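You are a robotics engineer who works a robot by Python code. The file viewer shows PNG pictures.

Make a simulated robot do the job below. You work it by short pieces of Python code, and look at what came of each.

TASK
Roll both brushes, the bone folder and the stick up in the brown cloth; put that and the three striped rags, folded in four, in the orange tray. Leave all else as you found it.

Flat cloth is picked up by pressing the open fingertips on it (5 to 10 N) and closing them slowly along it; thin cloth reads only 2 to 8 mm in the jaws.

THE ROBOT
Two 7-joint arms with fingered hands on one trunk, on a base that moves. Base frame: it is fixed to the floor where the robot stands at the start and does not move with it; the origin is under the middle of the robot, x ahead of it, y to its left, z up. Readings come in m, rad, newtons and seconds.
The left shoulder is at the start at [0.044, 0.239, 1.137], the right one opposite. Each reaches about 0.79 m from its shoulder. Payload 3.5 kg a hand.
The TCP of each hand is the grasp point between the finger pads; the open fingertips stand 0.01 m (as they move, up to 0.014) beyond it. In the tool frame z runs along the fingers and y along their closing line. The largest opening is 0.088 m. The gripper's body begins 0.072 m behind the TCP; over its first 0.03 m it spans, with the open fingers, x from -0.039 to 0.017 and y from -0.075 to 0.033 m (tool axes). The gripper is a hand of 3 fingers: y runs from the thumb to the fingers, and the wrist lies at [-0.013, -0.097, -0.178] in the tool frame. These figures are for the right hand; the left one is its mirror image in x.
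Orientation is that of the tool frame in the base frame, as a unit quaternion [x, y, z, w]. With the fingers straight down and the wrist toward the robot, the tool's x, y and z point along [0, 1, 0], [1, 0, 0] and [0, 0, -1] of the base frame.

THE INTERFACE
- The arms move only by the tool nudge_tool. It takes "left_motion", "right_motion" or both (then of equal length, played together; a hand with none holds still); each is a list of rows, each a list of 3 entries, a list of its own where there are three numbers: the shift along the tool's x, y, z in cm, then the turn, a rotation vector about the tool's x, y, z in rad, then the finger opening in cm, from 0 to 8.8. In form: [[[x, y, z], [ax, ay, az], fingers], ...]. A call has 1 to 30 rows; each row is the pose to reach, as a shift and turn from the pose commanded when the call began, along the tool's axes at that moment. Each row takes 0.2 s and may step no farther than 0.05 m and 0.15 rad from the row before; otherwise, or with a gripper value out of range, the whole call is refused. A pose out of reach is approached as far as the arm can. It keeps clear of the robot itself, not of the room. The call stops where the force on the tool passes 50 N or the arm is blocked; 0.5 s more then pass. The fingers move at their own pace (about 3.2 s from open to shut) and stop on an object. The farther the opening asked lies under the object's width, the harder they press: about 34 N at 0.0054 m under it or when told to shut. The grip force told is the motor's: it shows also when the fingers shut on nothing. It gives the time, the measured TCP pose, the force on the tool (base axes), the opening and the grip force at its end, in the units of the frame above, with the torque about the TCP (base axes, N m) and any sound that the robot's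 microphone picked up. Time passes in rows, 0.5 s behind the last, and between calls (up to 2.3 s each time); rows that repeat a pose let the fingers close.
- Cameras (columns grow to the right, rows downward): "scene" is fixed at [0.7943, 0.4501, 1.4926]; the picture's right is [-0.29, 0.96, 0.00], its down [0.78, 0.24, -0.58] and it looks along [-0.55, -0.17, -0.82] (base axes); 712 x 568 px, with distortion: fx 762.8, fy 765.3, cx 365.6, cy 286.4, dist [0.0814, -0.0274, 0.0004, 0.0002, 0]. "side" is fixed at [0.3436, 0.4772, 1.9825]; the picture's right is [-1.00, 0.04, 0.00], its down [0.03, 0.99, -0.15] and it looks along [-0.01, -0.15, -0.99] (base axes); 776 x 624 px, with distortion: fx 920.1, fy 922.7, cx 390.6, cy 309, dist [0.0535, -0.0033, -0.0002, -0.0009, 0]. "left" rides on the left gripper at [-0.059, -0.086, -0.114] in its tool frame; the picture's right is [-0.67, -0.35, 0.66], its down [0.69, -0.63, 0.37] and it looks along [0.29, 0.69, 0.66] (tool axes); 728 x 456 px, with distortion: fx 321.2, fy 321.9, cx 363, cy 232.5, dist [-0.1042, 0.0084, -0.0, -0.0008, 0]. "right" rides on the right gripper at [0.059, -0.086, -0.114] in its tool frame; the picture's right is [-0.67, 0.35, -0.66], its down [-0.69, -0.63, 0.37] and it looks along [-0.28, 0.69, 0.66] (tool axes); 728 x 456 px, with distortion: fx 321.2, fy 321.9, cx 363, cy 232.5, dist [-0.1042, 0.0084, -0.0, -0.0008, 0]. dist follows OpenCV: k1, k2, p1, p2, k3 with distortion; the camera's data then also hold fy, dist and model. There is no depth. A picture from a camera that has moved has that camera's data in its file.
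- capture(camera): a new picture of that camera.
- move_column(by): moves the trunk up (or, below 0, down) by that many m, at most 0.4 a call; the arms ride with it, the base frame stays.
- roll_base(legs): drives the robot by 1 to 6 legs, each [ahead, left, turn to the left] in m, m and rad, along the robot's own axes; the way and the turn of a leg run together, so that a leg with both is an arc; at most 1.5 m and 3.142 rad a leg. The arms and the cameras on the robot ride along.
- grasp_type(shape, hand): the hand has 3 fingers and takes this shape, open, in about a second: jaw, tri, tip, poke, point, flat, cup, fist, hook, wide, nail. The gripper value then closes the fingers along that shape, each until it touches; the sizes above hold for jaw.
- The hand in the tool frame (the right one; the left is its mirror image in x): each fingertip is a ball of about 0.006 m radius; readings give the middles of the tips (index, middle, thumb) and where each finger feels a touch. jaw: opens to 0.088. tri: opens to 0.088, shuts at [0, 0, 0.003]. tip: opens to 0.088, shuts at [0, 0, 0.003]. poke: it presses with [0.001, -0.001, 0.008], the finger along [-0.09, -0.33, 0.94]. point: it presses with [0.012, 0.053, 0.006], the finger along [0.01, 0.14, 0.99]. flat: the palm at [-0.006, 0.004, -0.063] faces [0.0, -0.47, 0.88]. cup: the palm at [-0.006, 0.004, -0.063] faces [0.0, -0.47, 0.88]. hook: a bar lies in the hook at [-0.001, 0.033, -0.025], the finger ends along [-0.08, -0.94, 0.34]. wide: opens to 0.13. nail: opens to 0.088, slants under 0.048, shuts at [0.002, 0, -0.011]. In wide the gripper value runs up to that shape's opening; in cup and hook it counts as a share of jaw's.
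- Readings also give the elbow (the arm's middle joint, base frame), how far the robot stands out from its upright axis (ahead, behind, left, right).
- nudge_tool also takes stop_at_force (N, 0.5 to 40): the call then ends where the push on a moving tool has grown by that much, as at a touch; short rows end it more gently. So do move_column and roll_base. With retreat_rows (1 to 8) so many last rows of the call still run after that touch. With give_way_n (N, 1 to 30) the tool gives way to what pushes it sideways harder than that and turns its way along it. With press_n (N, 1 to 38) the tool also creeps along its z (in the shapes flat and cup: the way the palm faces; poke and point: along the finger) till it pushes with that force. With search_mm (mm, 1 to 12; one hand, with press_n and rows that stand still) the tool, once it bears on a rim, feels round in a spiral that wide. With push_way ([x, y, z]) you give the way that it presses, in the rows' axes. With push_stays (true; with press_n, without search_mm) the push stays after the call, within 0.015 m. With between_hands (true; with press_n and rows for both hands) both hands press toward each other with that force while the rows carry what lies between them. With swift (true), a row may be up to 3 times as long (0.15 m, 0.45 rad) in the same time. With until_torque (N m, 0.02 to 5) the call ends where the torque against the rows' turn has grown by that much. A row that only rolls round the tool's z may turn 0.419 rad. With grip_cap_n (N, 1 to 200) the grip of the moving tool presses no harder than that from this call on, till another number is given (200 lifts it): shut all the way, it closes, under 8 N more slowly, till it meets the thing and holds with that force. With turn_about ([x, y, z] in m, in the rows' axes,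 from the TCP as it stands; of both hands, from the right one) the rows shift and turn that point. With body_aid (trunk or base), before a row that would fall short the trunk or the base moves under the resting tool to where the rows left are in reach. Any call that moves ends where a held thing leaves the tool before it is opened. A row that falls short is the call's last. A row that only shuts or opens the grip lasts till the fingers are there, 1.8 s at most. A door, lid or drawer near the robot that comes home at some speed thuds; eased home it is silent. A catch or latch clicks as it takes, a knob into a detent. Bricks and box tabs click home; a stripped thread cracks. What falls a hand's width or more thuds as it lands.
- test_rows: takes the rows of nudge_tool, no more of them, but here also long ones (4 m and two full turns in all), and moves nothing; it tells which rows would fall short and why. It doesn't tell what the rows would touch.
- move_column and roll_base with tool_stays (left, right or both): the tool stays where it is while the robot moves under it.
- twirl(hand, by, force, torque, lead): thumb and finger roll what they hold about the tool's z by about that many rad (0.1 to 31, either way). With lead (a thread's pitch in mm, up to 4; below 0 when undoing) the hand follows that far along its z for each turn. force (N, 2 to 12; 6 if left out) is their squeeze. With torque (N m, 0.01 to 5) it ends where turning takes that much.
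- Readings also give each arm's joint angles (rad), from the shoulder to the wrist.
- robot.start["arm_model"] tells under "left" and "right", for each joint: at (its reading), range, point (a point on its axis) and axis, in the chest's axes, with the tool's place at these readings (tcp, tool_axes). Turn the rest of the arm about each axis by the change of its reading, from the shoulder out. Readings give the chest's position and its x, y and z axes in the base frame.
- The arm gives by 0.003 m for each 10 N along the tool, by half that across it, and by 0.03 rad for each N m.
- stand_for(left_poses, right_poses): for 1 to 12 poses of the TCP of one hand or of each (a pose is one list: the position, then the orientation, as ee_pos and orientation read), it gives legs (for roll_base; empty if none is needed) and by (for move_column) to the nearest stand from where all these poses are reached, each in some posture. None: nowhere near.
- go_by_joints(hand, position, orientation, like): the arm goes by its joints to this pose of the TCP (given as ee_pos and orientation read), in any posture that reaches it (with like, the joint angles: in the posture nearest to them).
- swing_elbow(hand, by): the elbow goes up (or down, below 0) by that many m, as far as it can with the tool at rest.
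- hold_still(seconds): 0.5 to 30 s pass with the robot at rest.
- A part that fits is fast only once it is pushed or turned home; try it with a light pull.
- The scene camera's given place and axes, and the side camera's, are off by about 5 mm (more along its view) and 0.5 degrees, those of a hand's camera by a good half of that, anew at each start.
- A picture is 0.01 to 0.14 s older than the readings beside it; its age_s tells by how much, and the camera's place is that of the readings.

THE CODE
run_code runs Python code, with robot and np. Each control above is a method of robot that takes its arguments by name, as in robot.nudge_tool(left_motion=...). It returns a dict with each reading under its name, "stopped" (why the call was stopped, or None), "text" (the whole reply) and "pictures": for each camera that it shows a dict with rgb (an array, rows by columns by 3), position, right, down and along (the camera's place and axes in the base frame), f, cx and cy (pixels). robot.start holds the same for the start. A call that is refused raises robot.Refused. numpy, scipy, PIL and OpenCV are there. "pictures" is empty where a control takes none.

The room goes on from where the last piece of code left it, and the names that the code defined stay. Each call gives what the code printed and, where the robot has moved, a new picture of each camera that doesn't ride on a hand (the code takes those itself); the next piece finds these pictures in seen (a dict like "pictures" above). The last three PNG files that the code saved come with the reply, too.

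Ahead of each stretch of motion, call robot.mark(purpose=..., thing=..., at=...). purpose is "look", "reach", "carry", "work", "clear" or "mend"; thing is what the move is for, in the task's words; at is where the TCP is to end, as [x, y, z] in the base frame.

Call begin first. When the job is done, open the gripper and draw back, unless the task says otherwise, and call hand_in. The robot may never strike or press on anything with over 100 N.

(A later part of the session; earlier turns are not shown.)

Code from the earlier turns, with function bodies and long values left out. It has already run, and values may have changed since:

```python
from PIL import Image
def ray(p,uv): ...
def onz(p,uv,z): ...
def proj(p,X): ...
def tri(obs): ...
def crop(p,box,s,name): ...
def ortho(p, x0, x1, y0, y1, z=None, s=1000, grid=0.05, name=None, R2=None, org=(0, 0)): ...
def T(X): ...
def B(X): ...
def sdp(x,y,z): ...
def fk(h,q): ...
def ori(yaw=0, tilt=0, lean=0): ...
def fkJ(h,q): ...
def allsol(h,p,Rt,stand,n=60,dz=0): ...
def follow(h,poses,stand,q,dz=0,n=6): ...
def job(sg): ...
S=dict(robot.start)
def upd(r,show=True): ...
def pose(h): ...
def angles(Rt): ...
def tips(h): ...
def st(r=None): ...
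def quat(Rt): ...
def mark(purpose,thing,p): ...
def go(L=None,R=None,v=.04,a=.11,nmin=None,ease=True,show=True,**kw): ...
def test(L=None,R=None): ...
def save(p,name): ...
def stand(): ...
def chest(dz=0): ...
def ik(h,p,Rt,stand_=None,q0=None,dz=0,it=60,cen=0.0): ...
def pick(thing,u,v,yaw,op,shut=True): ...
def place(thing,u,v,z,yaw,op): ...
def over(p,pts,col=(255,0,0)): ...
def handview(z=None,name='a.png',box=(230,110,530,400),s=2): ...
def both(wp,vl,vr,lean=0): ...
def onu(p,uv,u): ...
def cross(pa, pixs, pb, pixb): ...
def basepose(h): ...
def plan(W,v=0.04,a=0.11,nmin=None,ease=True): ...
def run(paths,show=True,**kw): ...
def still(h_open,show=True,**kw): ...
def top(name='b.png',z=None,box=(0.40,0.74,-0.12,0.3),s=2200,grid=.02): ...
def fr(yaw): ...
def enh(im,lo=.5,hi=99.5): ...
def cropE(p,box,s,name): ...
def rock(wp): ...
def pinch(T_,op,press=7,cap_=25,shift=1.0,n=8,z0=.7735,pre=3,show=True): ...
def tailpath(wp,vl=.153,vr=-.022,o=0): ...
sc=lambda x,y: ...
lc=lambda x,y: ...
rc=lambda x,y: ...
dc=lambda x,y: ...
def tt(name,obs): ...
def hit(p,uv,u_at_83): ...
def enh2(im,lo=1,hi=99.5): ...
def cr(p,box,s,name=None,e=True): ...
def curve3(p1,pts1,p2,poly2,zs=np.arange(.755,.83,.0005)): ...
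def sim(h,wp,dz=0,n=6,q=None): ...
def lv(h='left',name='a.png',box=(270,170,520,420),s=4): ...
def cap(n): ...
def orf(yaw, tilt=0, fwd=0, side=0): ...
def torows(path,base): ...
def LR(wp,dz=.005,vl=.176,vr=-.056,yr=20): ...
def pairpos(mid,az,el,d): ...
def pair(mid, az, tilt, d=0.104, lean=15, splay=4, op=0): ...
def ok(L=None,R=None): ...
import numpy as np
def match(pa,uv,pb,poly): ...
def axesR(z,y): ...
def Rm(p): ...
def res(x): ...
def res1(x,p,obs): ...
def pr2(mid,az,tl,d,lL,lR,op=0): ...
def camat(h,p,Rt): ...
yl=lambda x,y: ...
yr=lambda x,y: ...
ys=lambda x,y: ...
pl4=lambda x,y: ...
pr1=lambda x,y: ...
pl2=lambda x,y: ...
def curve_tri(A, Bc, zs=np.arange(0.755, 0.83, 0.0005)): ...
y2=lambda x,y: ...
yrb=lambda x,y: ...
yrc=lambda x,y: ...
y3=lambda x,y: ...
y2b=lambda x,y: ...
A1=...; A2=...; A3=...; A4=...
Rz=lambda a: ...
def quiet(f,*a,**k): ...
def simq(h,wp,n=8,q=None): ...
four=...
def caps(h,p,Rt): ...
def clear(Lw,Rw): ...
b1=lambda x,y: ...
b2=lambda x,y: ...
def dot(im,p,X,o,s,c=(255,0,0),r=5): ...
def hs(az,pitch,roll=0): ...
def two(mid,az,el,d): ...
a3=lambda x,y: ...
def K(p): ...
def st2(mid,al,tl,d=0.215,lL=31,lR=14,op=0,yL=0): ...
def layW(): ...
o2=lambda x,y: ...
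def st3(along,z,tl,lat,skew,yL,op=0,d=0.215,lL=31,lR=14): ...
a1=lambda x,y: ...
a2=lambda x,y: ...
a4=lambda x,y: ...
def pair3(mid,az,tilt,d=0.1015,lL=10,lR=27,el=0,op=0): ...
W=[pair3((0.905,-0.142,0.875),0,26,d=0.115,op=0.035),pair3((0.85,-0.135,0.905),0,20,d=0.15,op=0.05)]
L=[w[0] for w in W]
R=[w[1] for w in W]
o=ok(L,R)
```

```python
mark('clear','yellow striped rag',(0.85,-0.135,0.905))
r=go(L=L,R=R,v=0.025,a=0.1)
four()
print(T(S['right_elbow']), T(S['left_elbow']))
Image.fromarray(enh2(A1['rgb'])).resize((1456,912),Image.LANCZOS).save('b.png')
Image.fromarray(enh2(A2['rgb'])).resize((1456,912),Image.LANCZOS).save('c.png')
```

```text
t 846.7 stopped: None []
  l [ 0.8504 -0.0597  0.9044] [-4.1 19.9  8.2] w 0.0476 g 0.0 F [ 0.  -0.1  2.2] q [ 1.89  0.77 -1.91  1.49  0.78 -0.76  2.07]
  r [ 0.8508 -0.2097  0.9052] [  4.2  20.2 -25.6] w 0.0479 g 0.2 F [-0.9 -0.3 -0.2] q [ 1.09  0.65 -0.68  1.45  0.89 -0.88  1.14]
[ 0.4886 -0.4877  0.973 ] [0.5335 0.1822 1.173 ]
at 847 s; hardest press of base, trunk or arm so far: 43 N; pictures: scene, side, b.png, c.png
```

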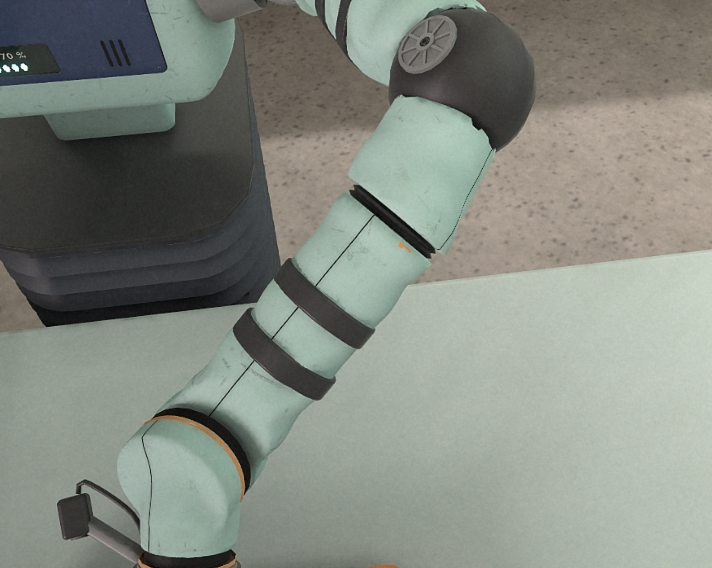

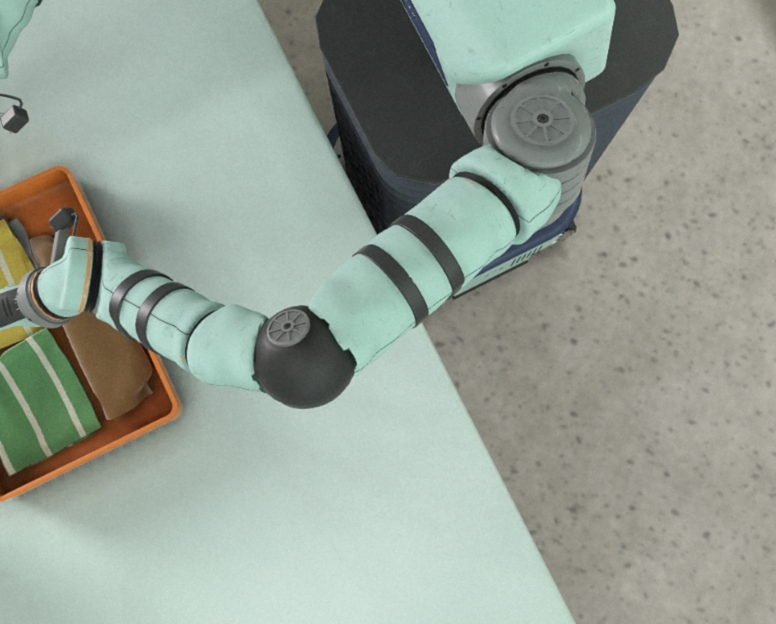

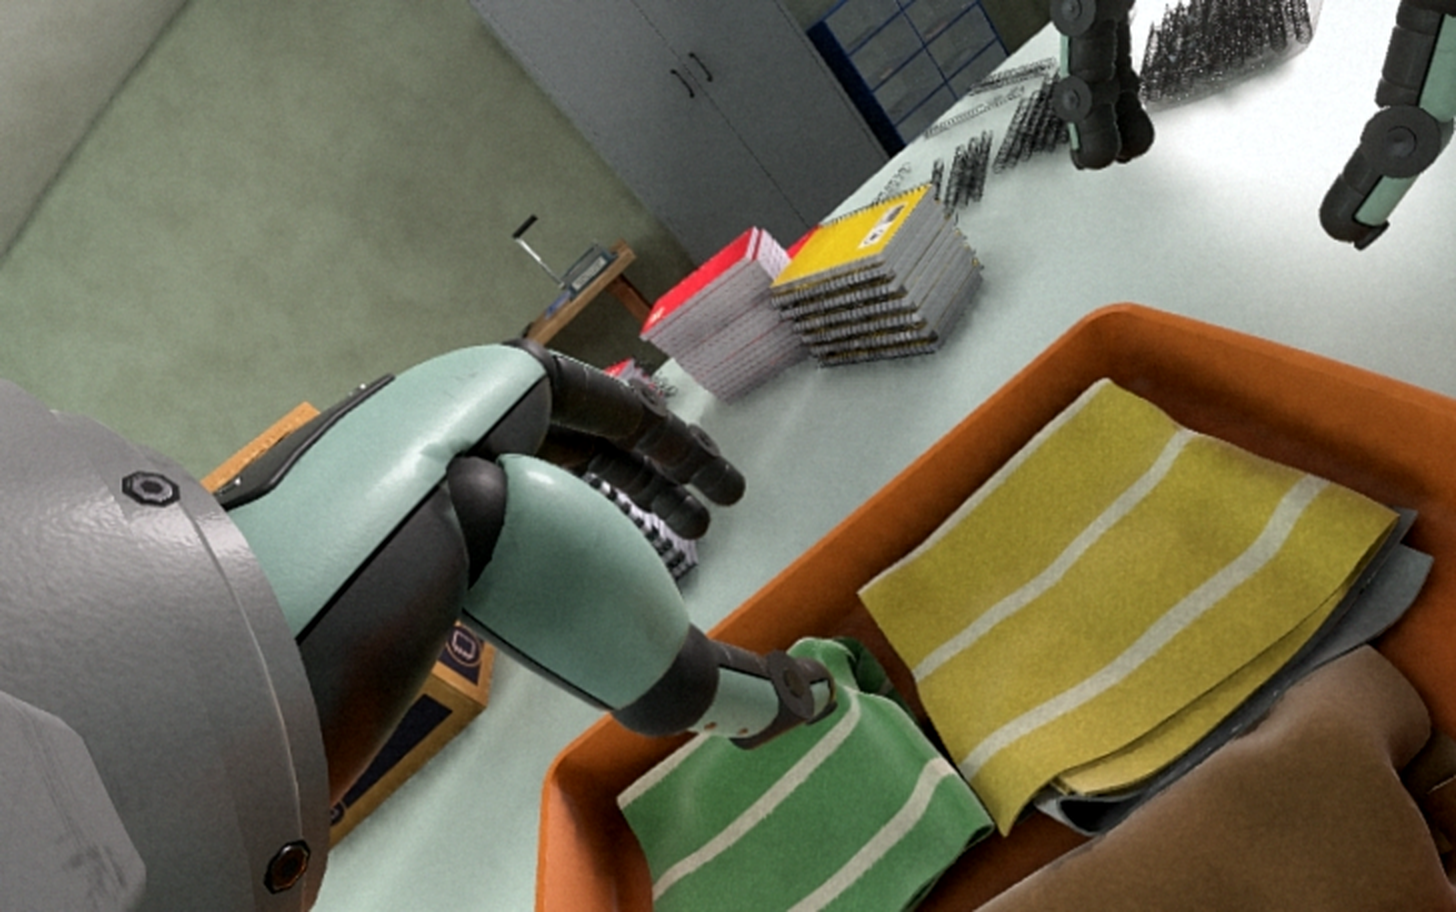

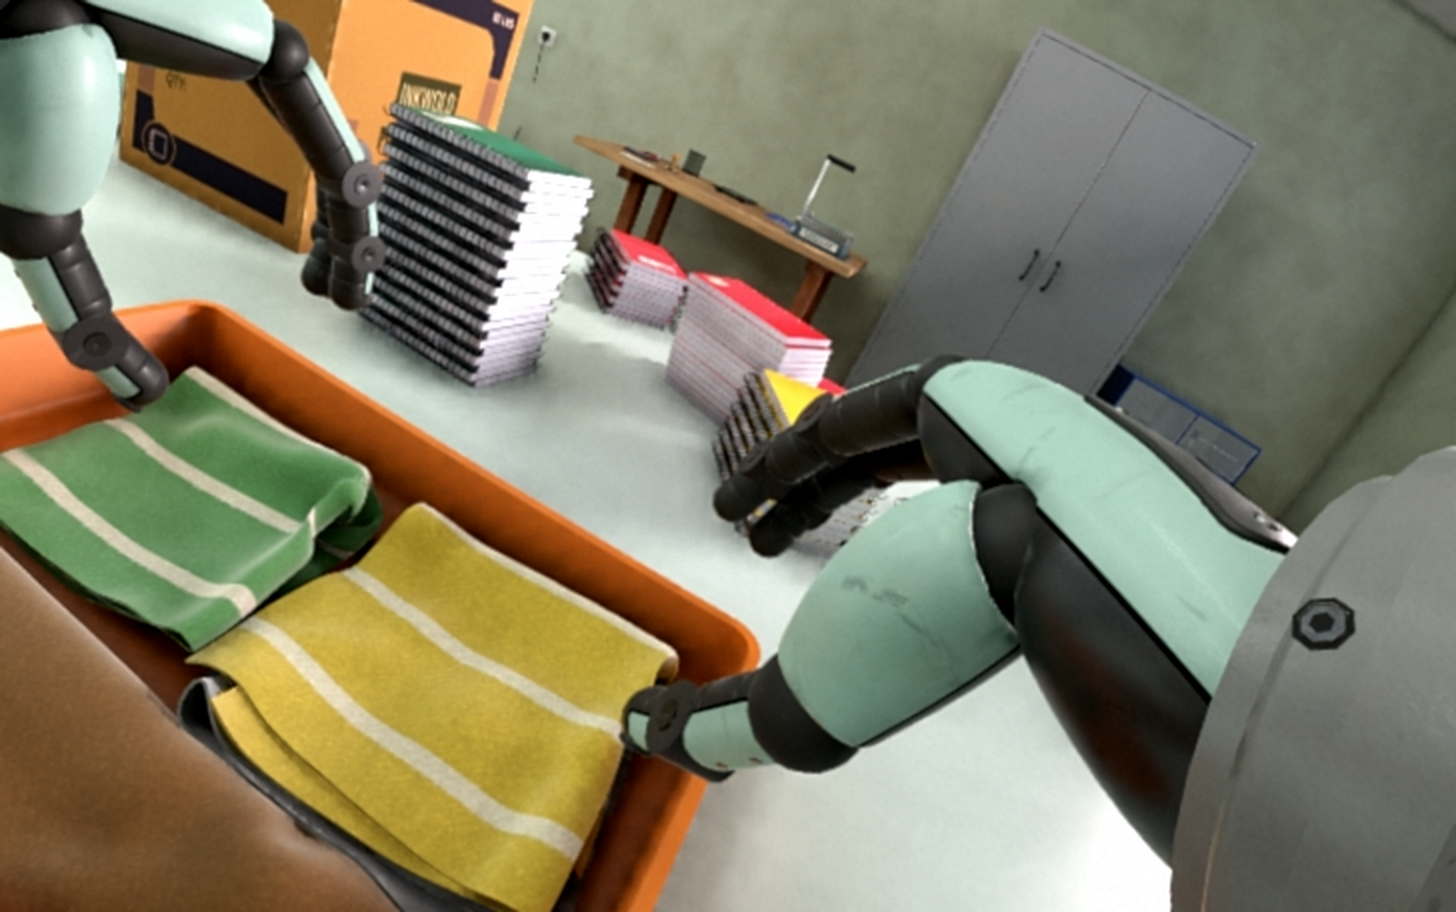

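```python
mark('clear','orange tray',(0.85,-0.135,1.0))
r=robot.move_column(by=0.095);upd(r)
print(chest()[0],T(S['right_elbow']), T(S['left_elbow']))
W=[pair3((0.74,-0.135,0.99),0,12,d=0.26,lL=8,lR=20,op=0.07),pair3((0.60,-0.135,0.96),0,0,d=0.40,lL=5,lR=12,op=0.085)]
L=[w[0] for w in W];R=[w[1] for w in W]
print(ok(L,R))
sim('right',R);sim('left',L);
four()
```

```text
t 848.4 stopped: None []
  l [ 0.8503 -0.0594  0.998 ] [-4.1 19.9  8.2] w 0.0476 g 0.1 F [-1.6 -1.9  2.1] q [ 1.26  0.6  -1.05  1.28  0.79 -1.    1.37]
  r [ 0.8511 -0.2094  0.9984] [  4.2  19.9 -25.8] w 0.0483 g 0.0 F [-1.5 -2.8  2.7] q [ 1.    0.46 -0.53  1.23  0.92 -0.87  0.86]
[ 0.1569 -0.1331  1.2031] [ 0.4631 -0.4451  1.061 ] [0.4917 0.1895 1.135 ]
(True, 'every row is in reach\nleft fingertips at the last pose, as now bent (base frame): [[0.548, 0.316, 0.959], [0.543, 0.33, 0.957], [0.488, 0.3, 0.959]]\nright fingertips at the last pose, as now bent (base frame): [[0.71, -0.034, 0.959], [0.717, -0.047, 0.956], [0.657, -0.07, 0.959]]')
r [ 0.74  -0.265  0.99 ] [  4.  12. -19.] [ 0.77  0.68 -0.5   1.77  1.   -1.31  1.19] 0.0 [ 0.41 -0.52  1.04]
r [ 0.6   -0.335  0.96 ] [  4.  -0. -12.] [ 0.51  0.98 -0.45  2.23  1.23 -1.59  1.44] 0.0 [ 0.33 -0.61  1.05]
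l [ 0.74  -0.005  0.99 ] [-4. 12.  7.] [ 1.1   0.9  -1.    1.8   0.97 -1.29  1.54] 0.0 [0.45 0.28 1.13]
l [0.6   0.065 0.96 ] [-4. -0.  5.] [ 0.91  1.24 -0.98  2.26  1.16 -1.41  1.68] 0.0 [0.37 0.35 1.16]
at 848 s; hardest press of base, trunk or arm so far: 43 N; pictures: scene, side, c.png
```

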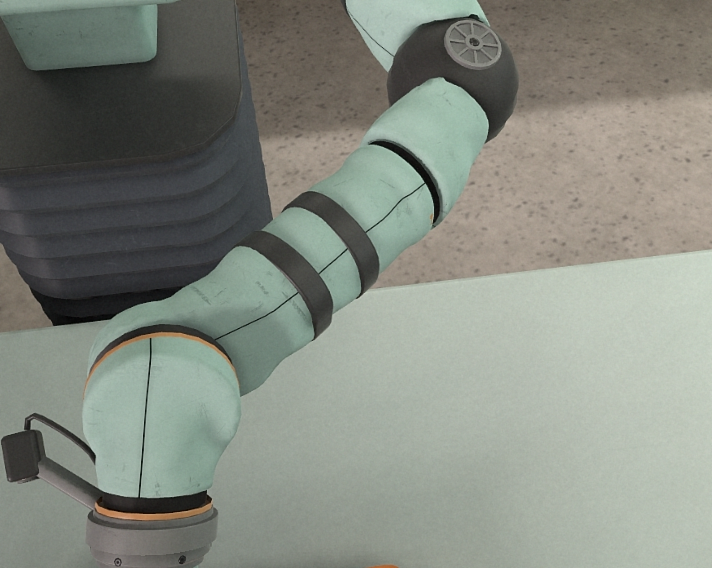

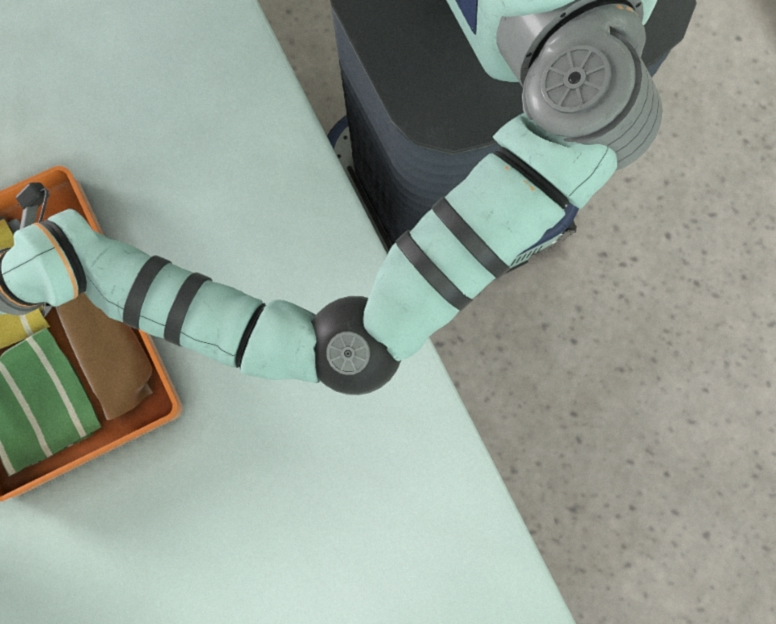

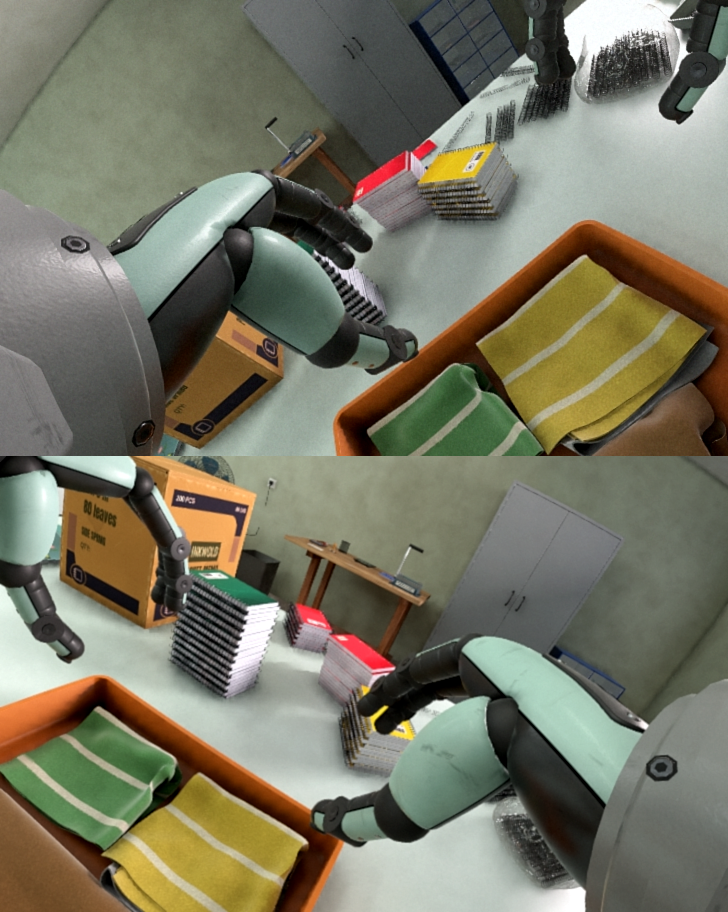

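```python
mark('clear','orange tray',(0.60,-0.135,0.96))
r=go(L=L,R=R,v=0.035,a=0.11)
four()
print(T(S['right_elbow']), T(S['left_elbow']))
cr(A4,(0,130,220,520),3,'a.png')
Image.fromarray(enh2(A1['rgb'])).resize((1456,912),Image.LANCZOS).save('b.png')
Image.fromarray(enh2(A2['rgb'])).resize((1456,912),Image.LANCZOS).save('c.png')
```

```text
t 850.9 stopped: None []
  l [0.5997 0.0648 0.9615] [-4.1  0.   5.3] w 0.0819 g 0.0 F [-0.7 -1.5  1.4] q [ 0.94  1.25 -1.    2.26  1.17 -1.4   1.69]
  r [ 0.5994 -0.3357  0.9609] [  4.    0.4 -11.8] w 0.0794 g 0.1 F [0.6 0.1 2.5] q [ 0.5   0.98 -0.44  2.23  1.23 -1.6   1.43]
[ 0.3271 -0.6037  1.054 ] [0.3724 0.3557 1.163 ]
at 851 s; hardest press of base, trunk or arm so far: 43 N; pictures: scene, side, a.png, b.png, c.png
```

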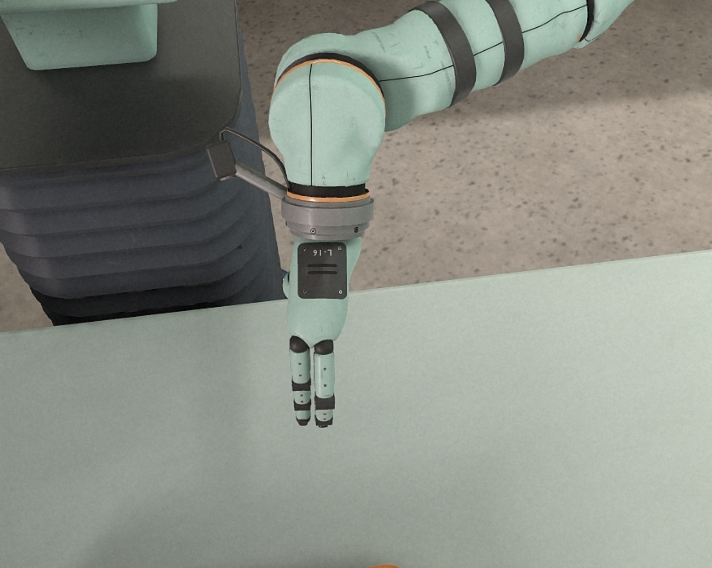

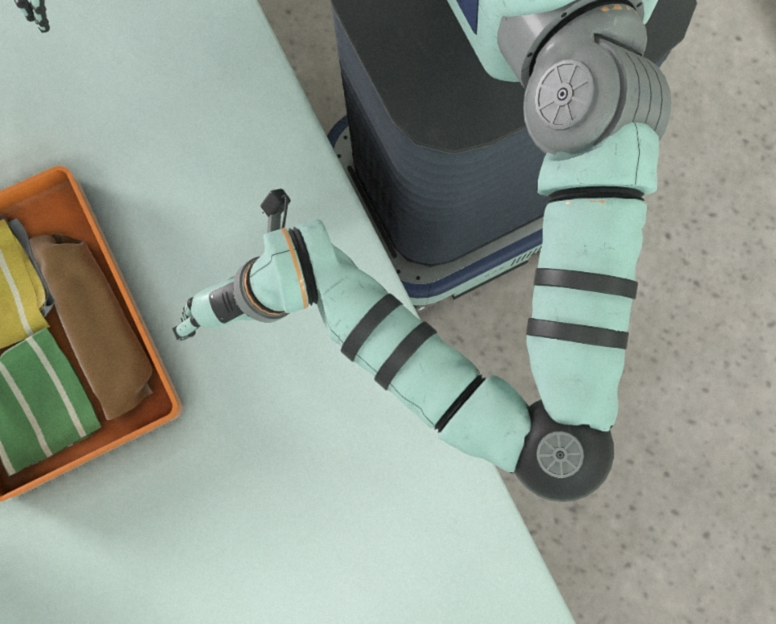

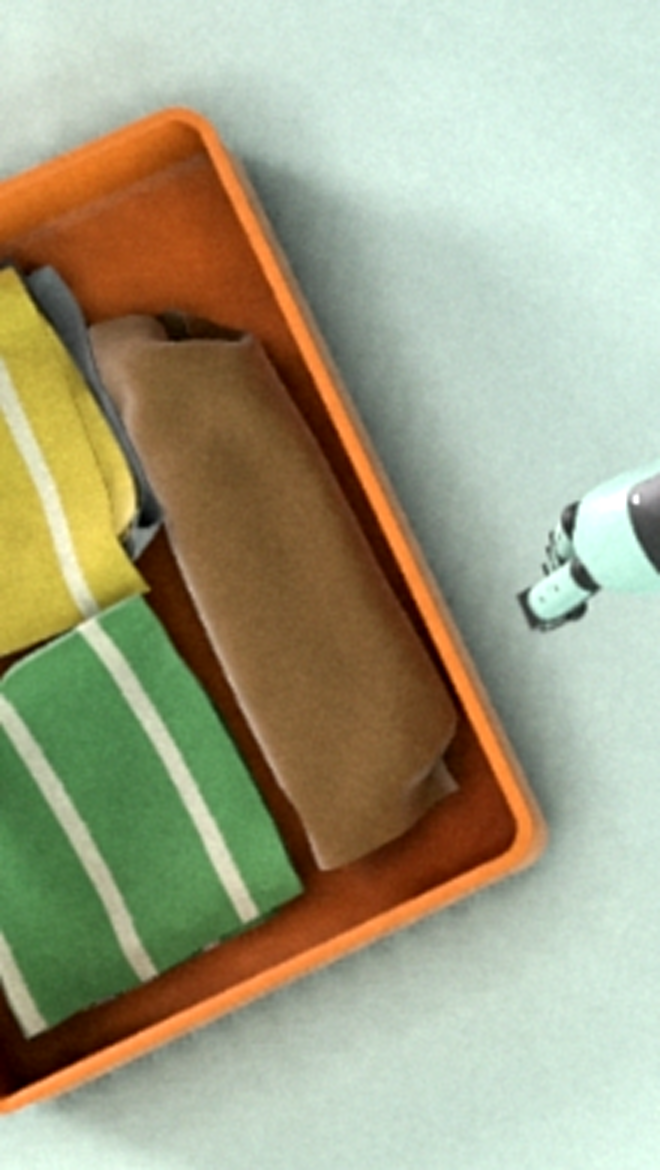

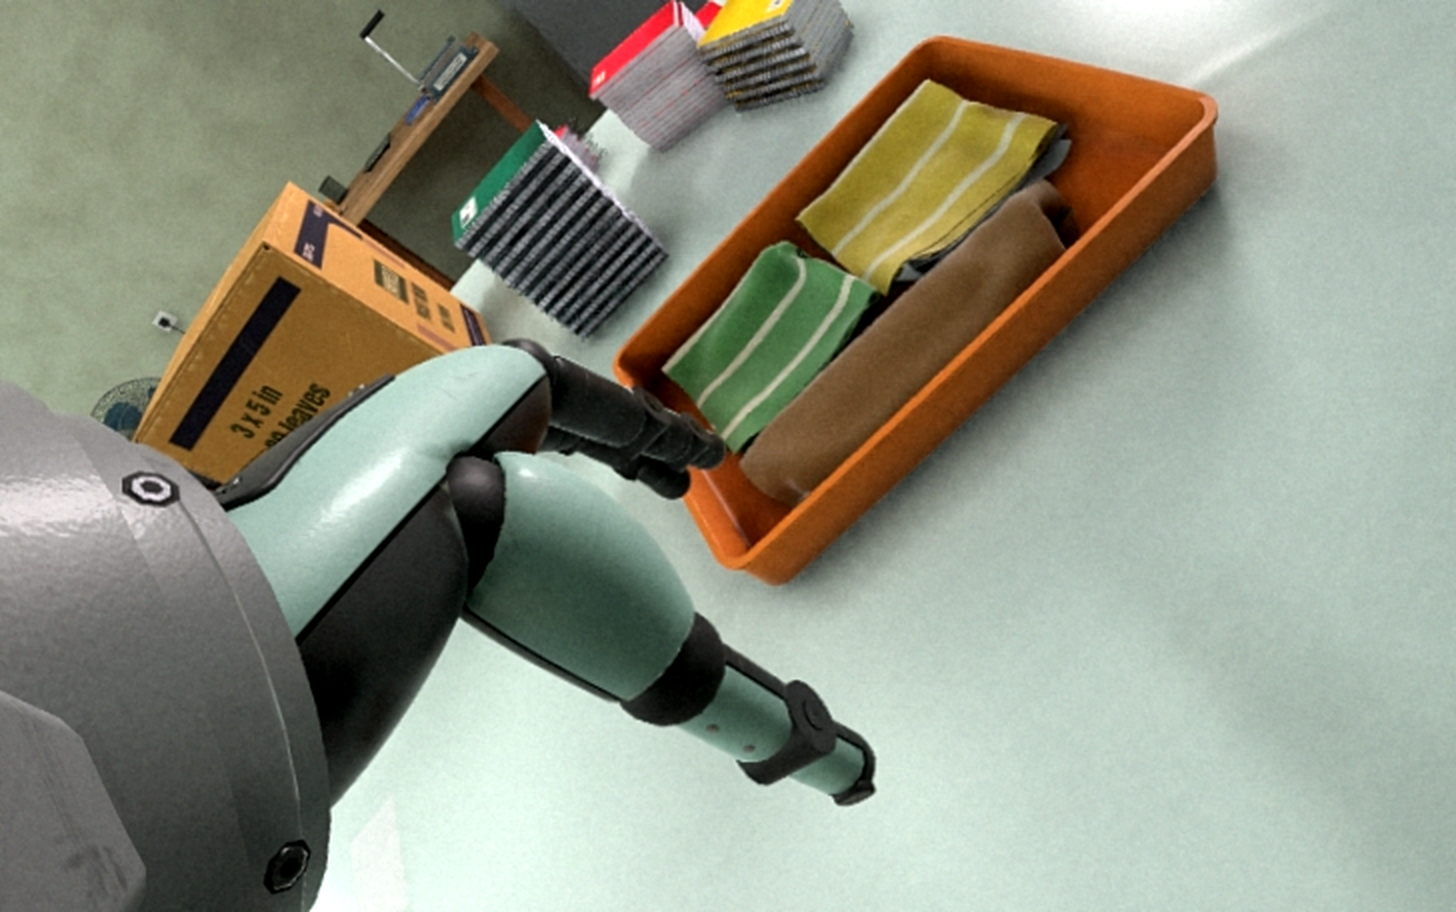

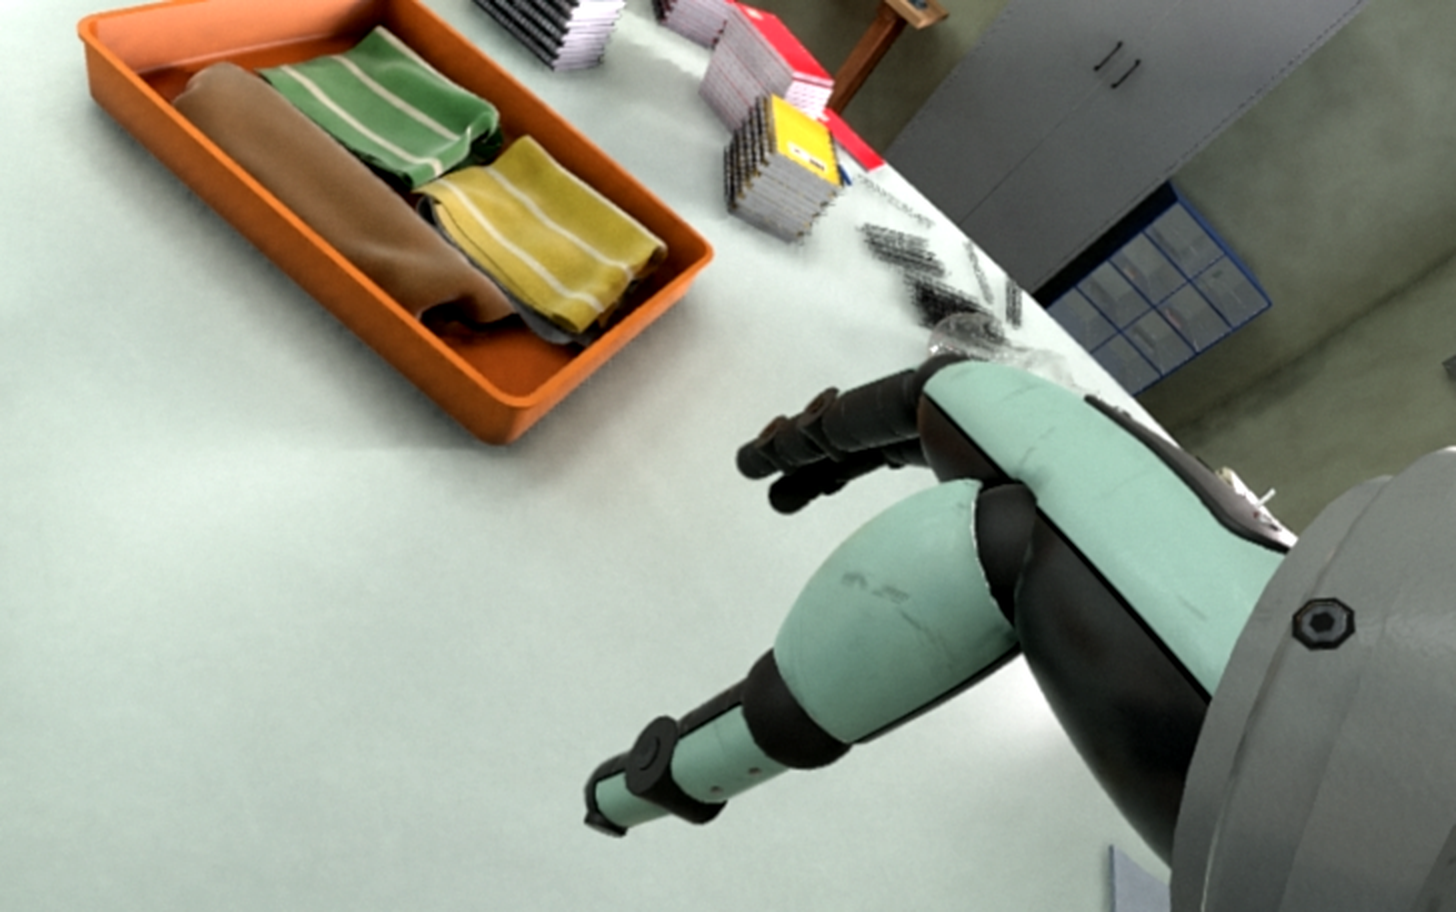

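```python
P0=robot.start['pictures']
print(P0.keys())
Image.fromarray(np.hstack([P0['side']['rgb'],A4['rgb']])).save('a.png')
Image.fromarray(np.hstack([P0['scene']['rgb'],A3['rgb']])).save('b.png')
print(S['left_gripper_width'],S['right_gripper_width'])
```

```text
dict_keys(['scene', 'right', 'left', 'side'])
0.0819 0.0794
at 851 s; hardest press of base, trunk or arm so far: 43 N; pictures: a.png, b.png
```

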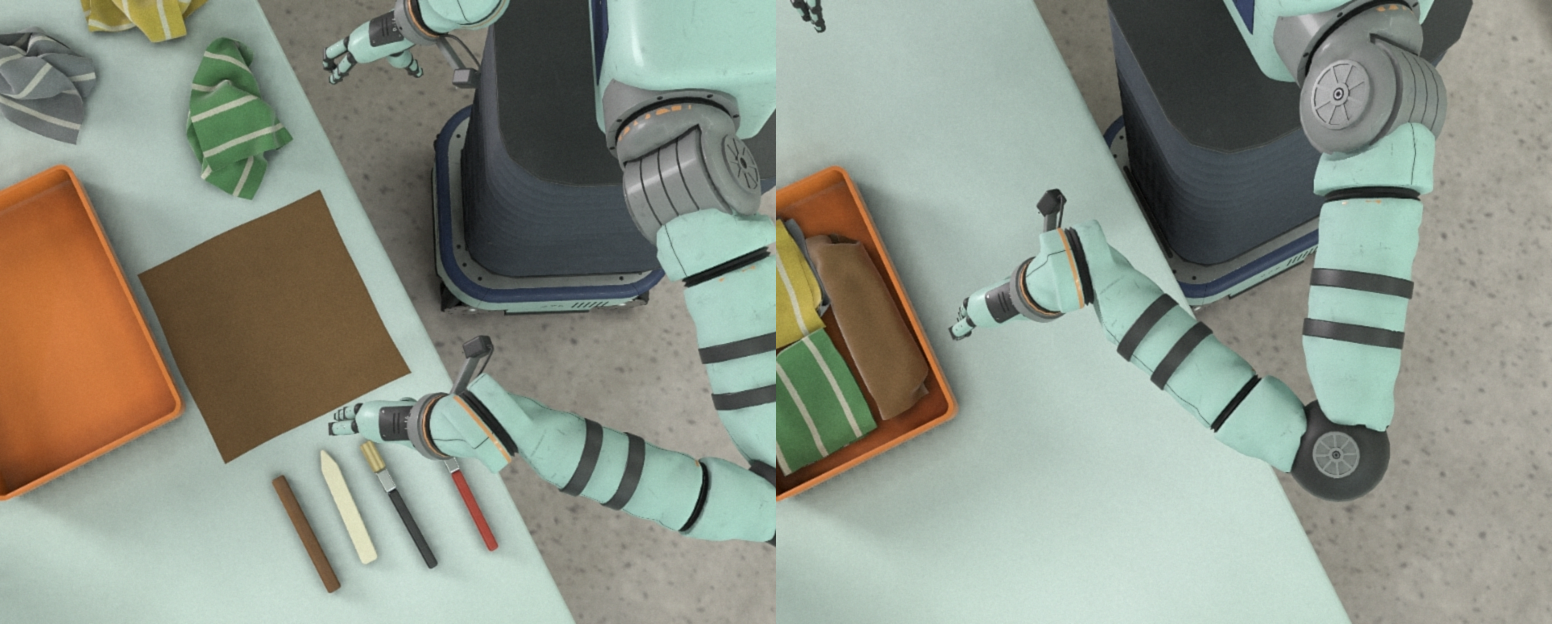

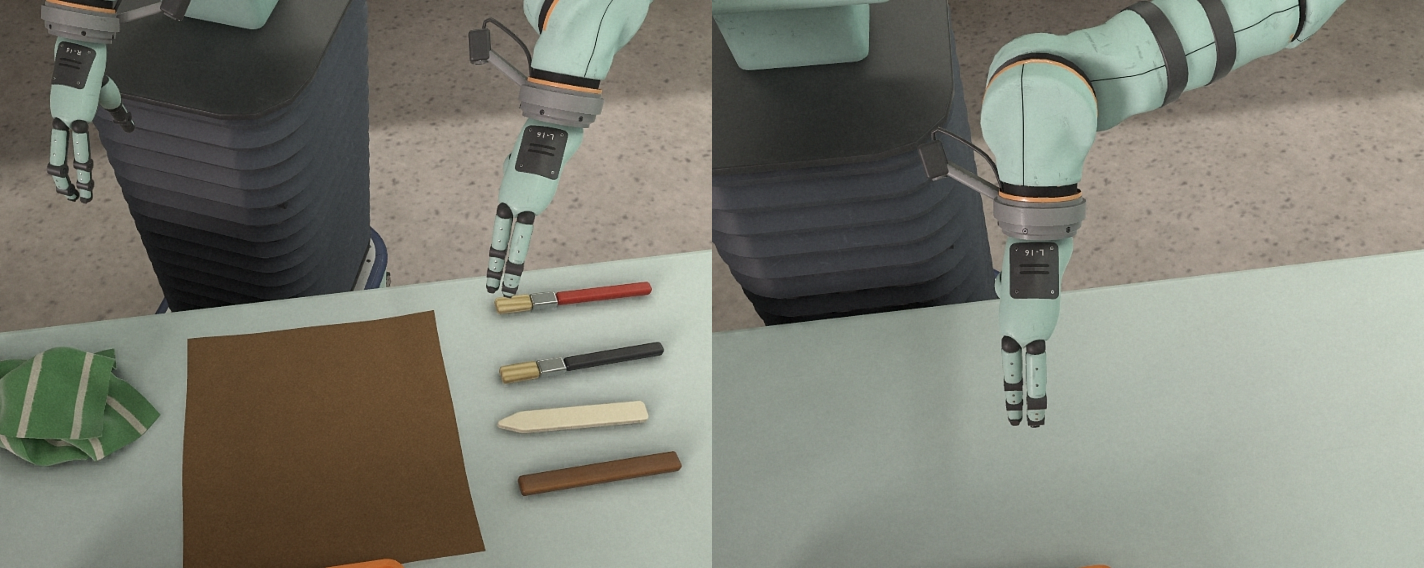

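Request:
hand_in()

```text
Handed in.
```

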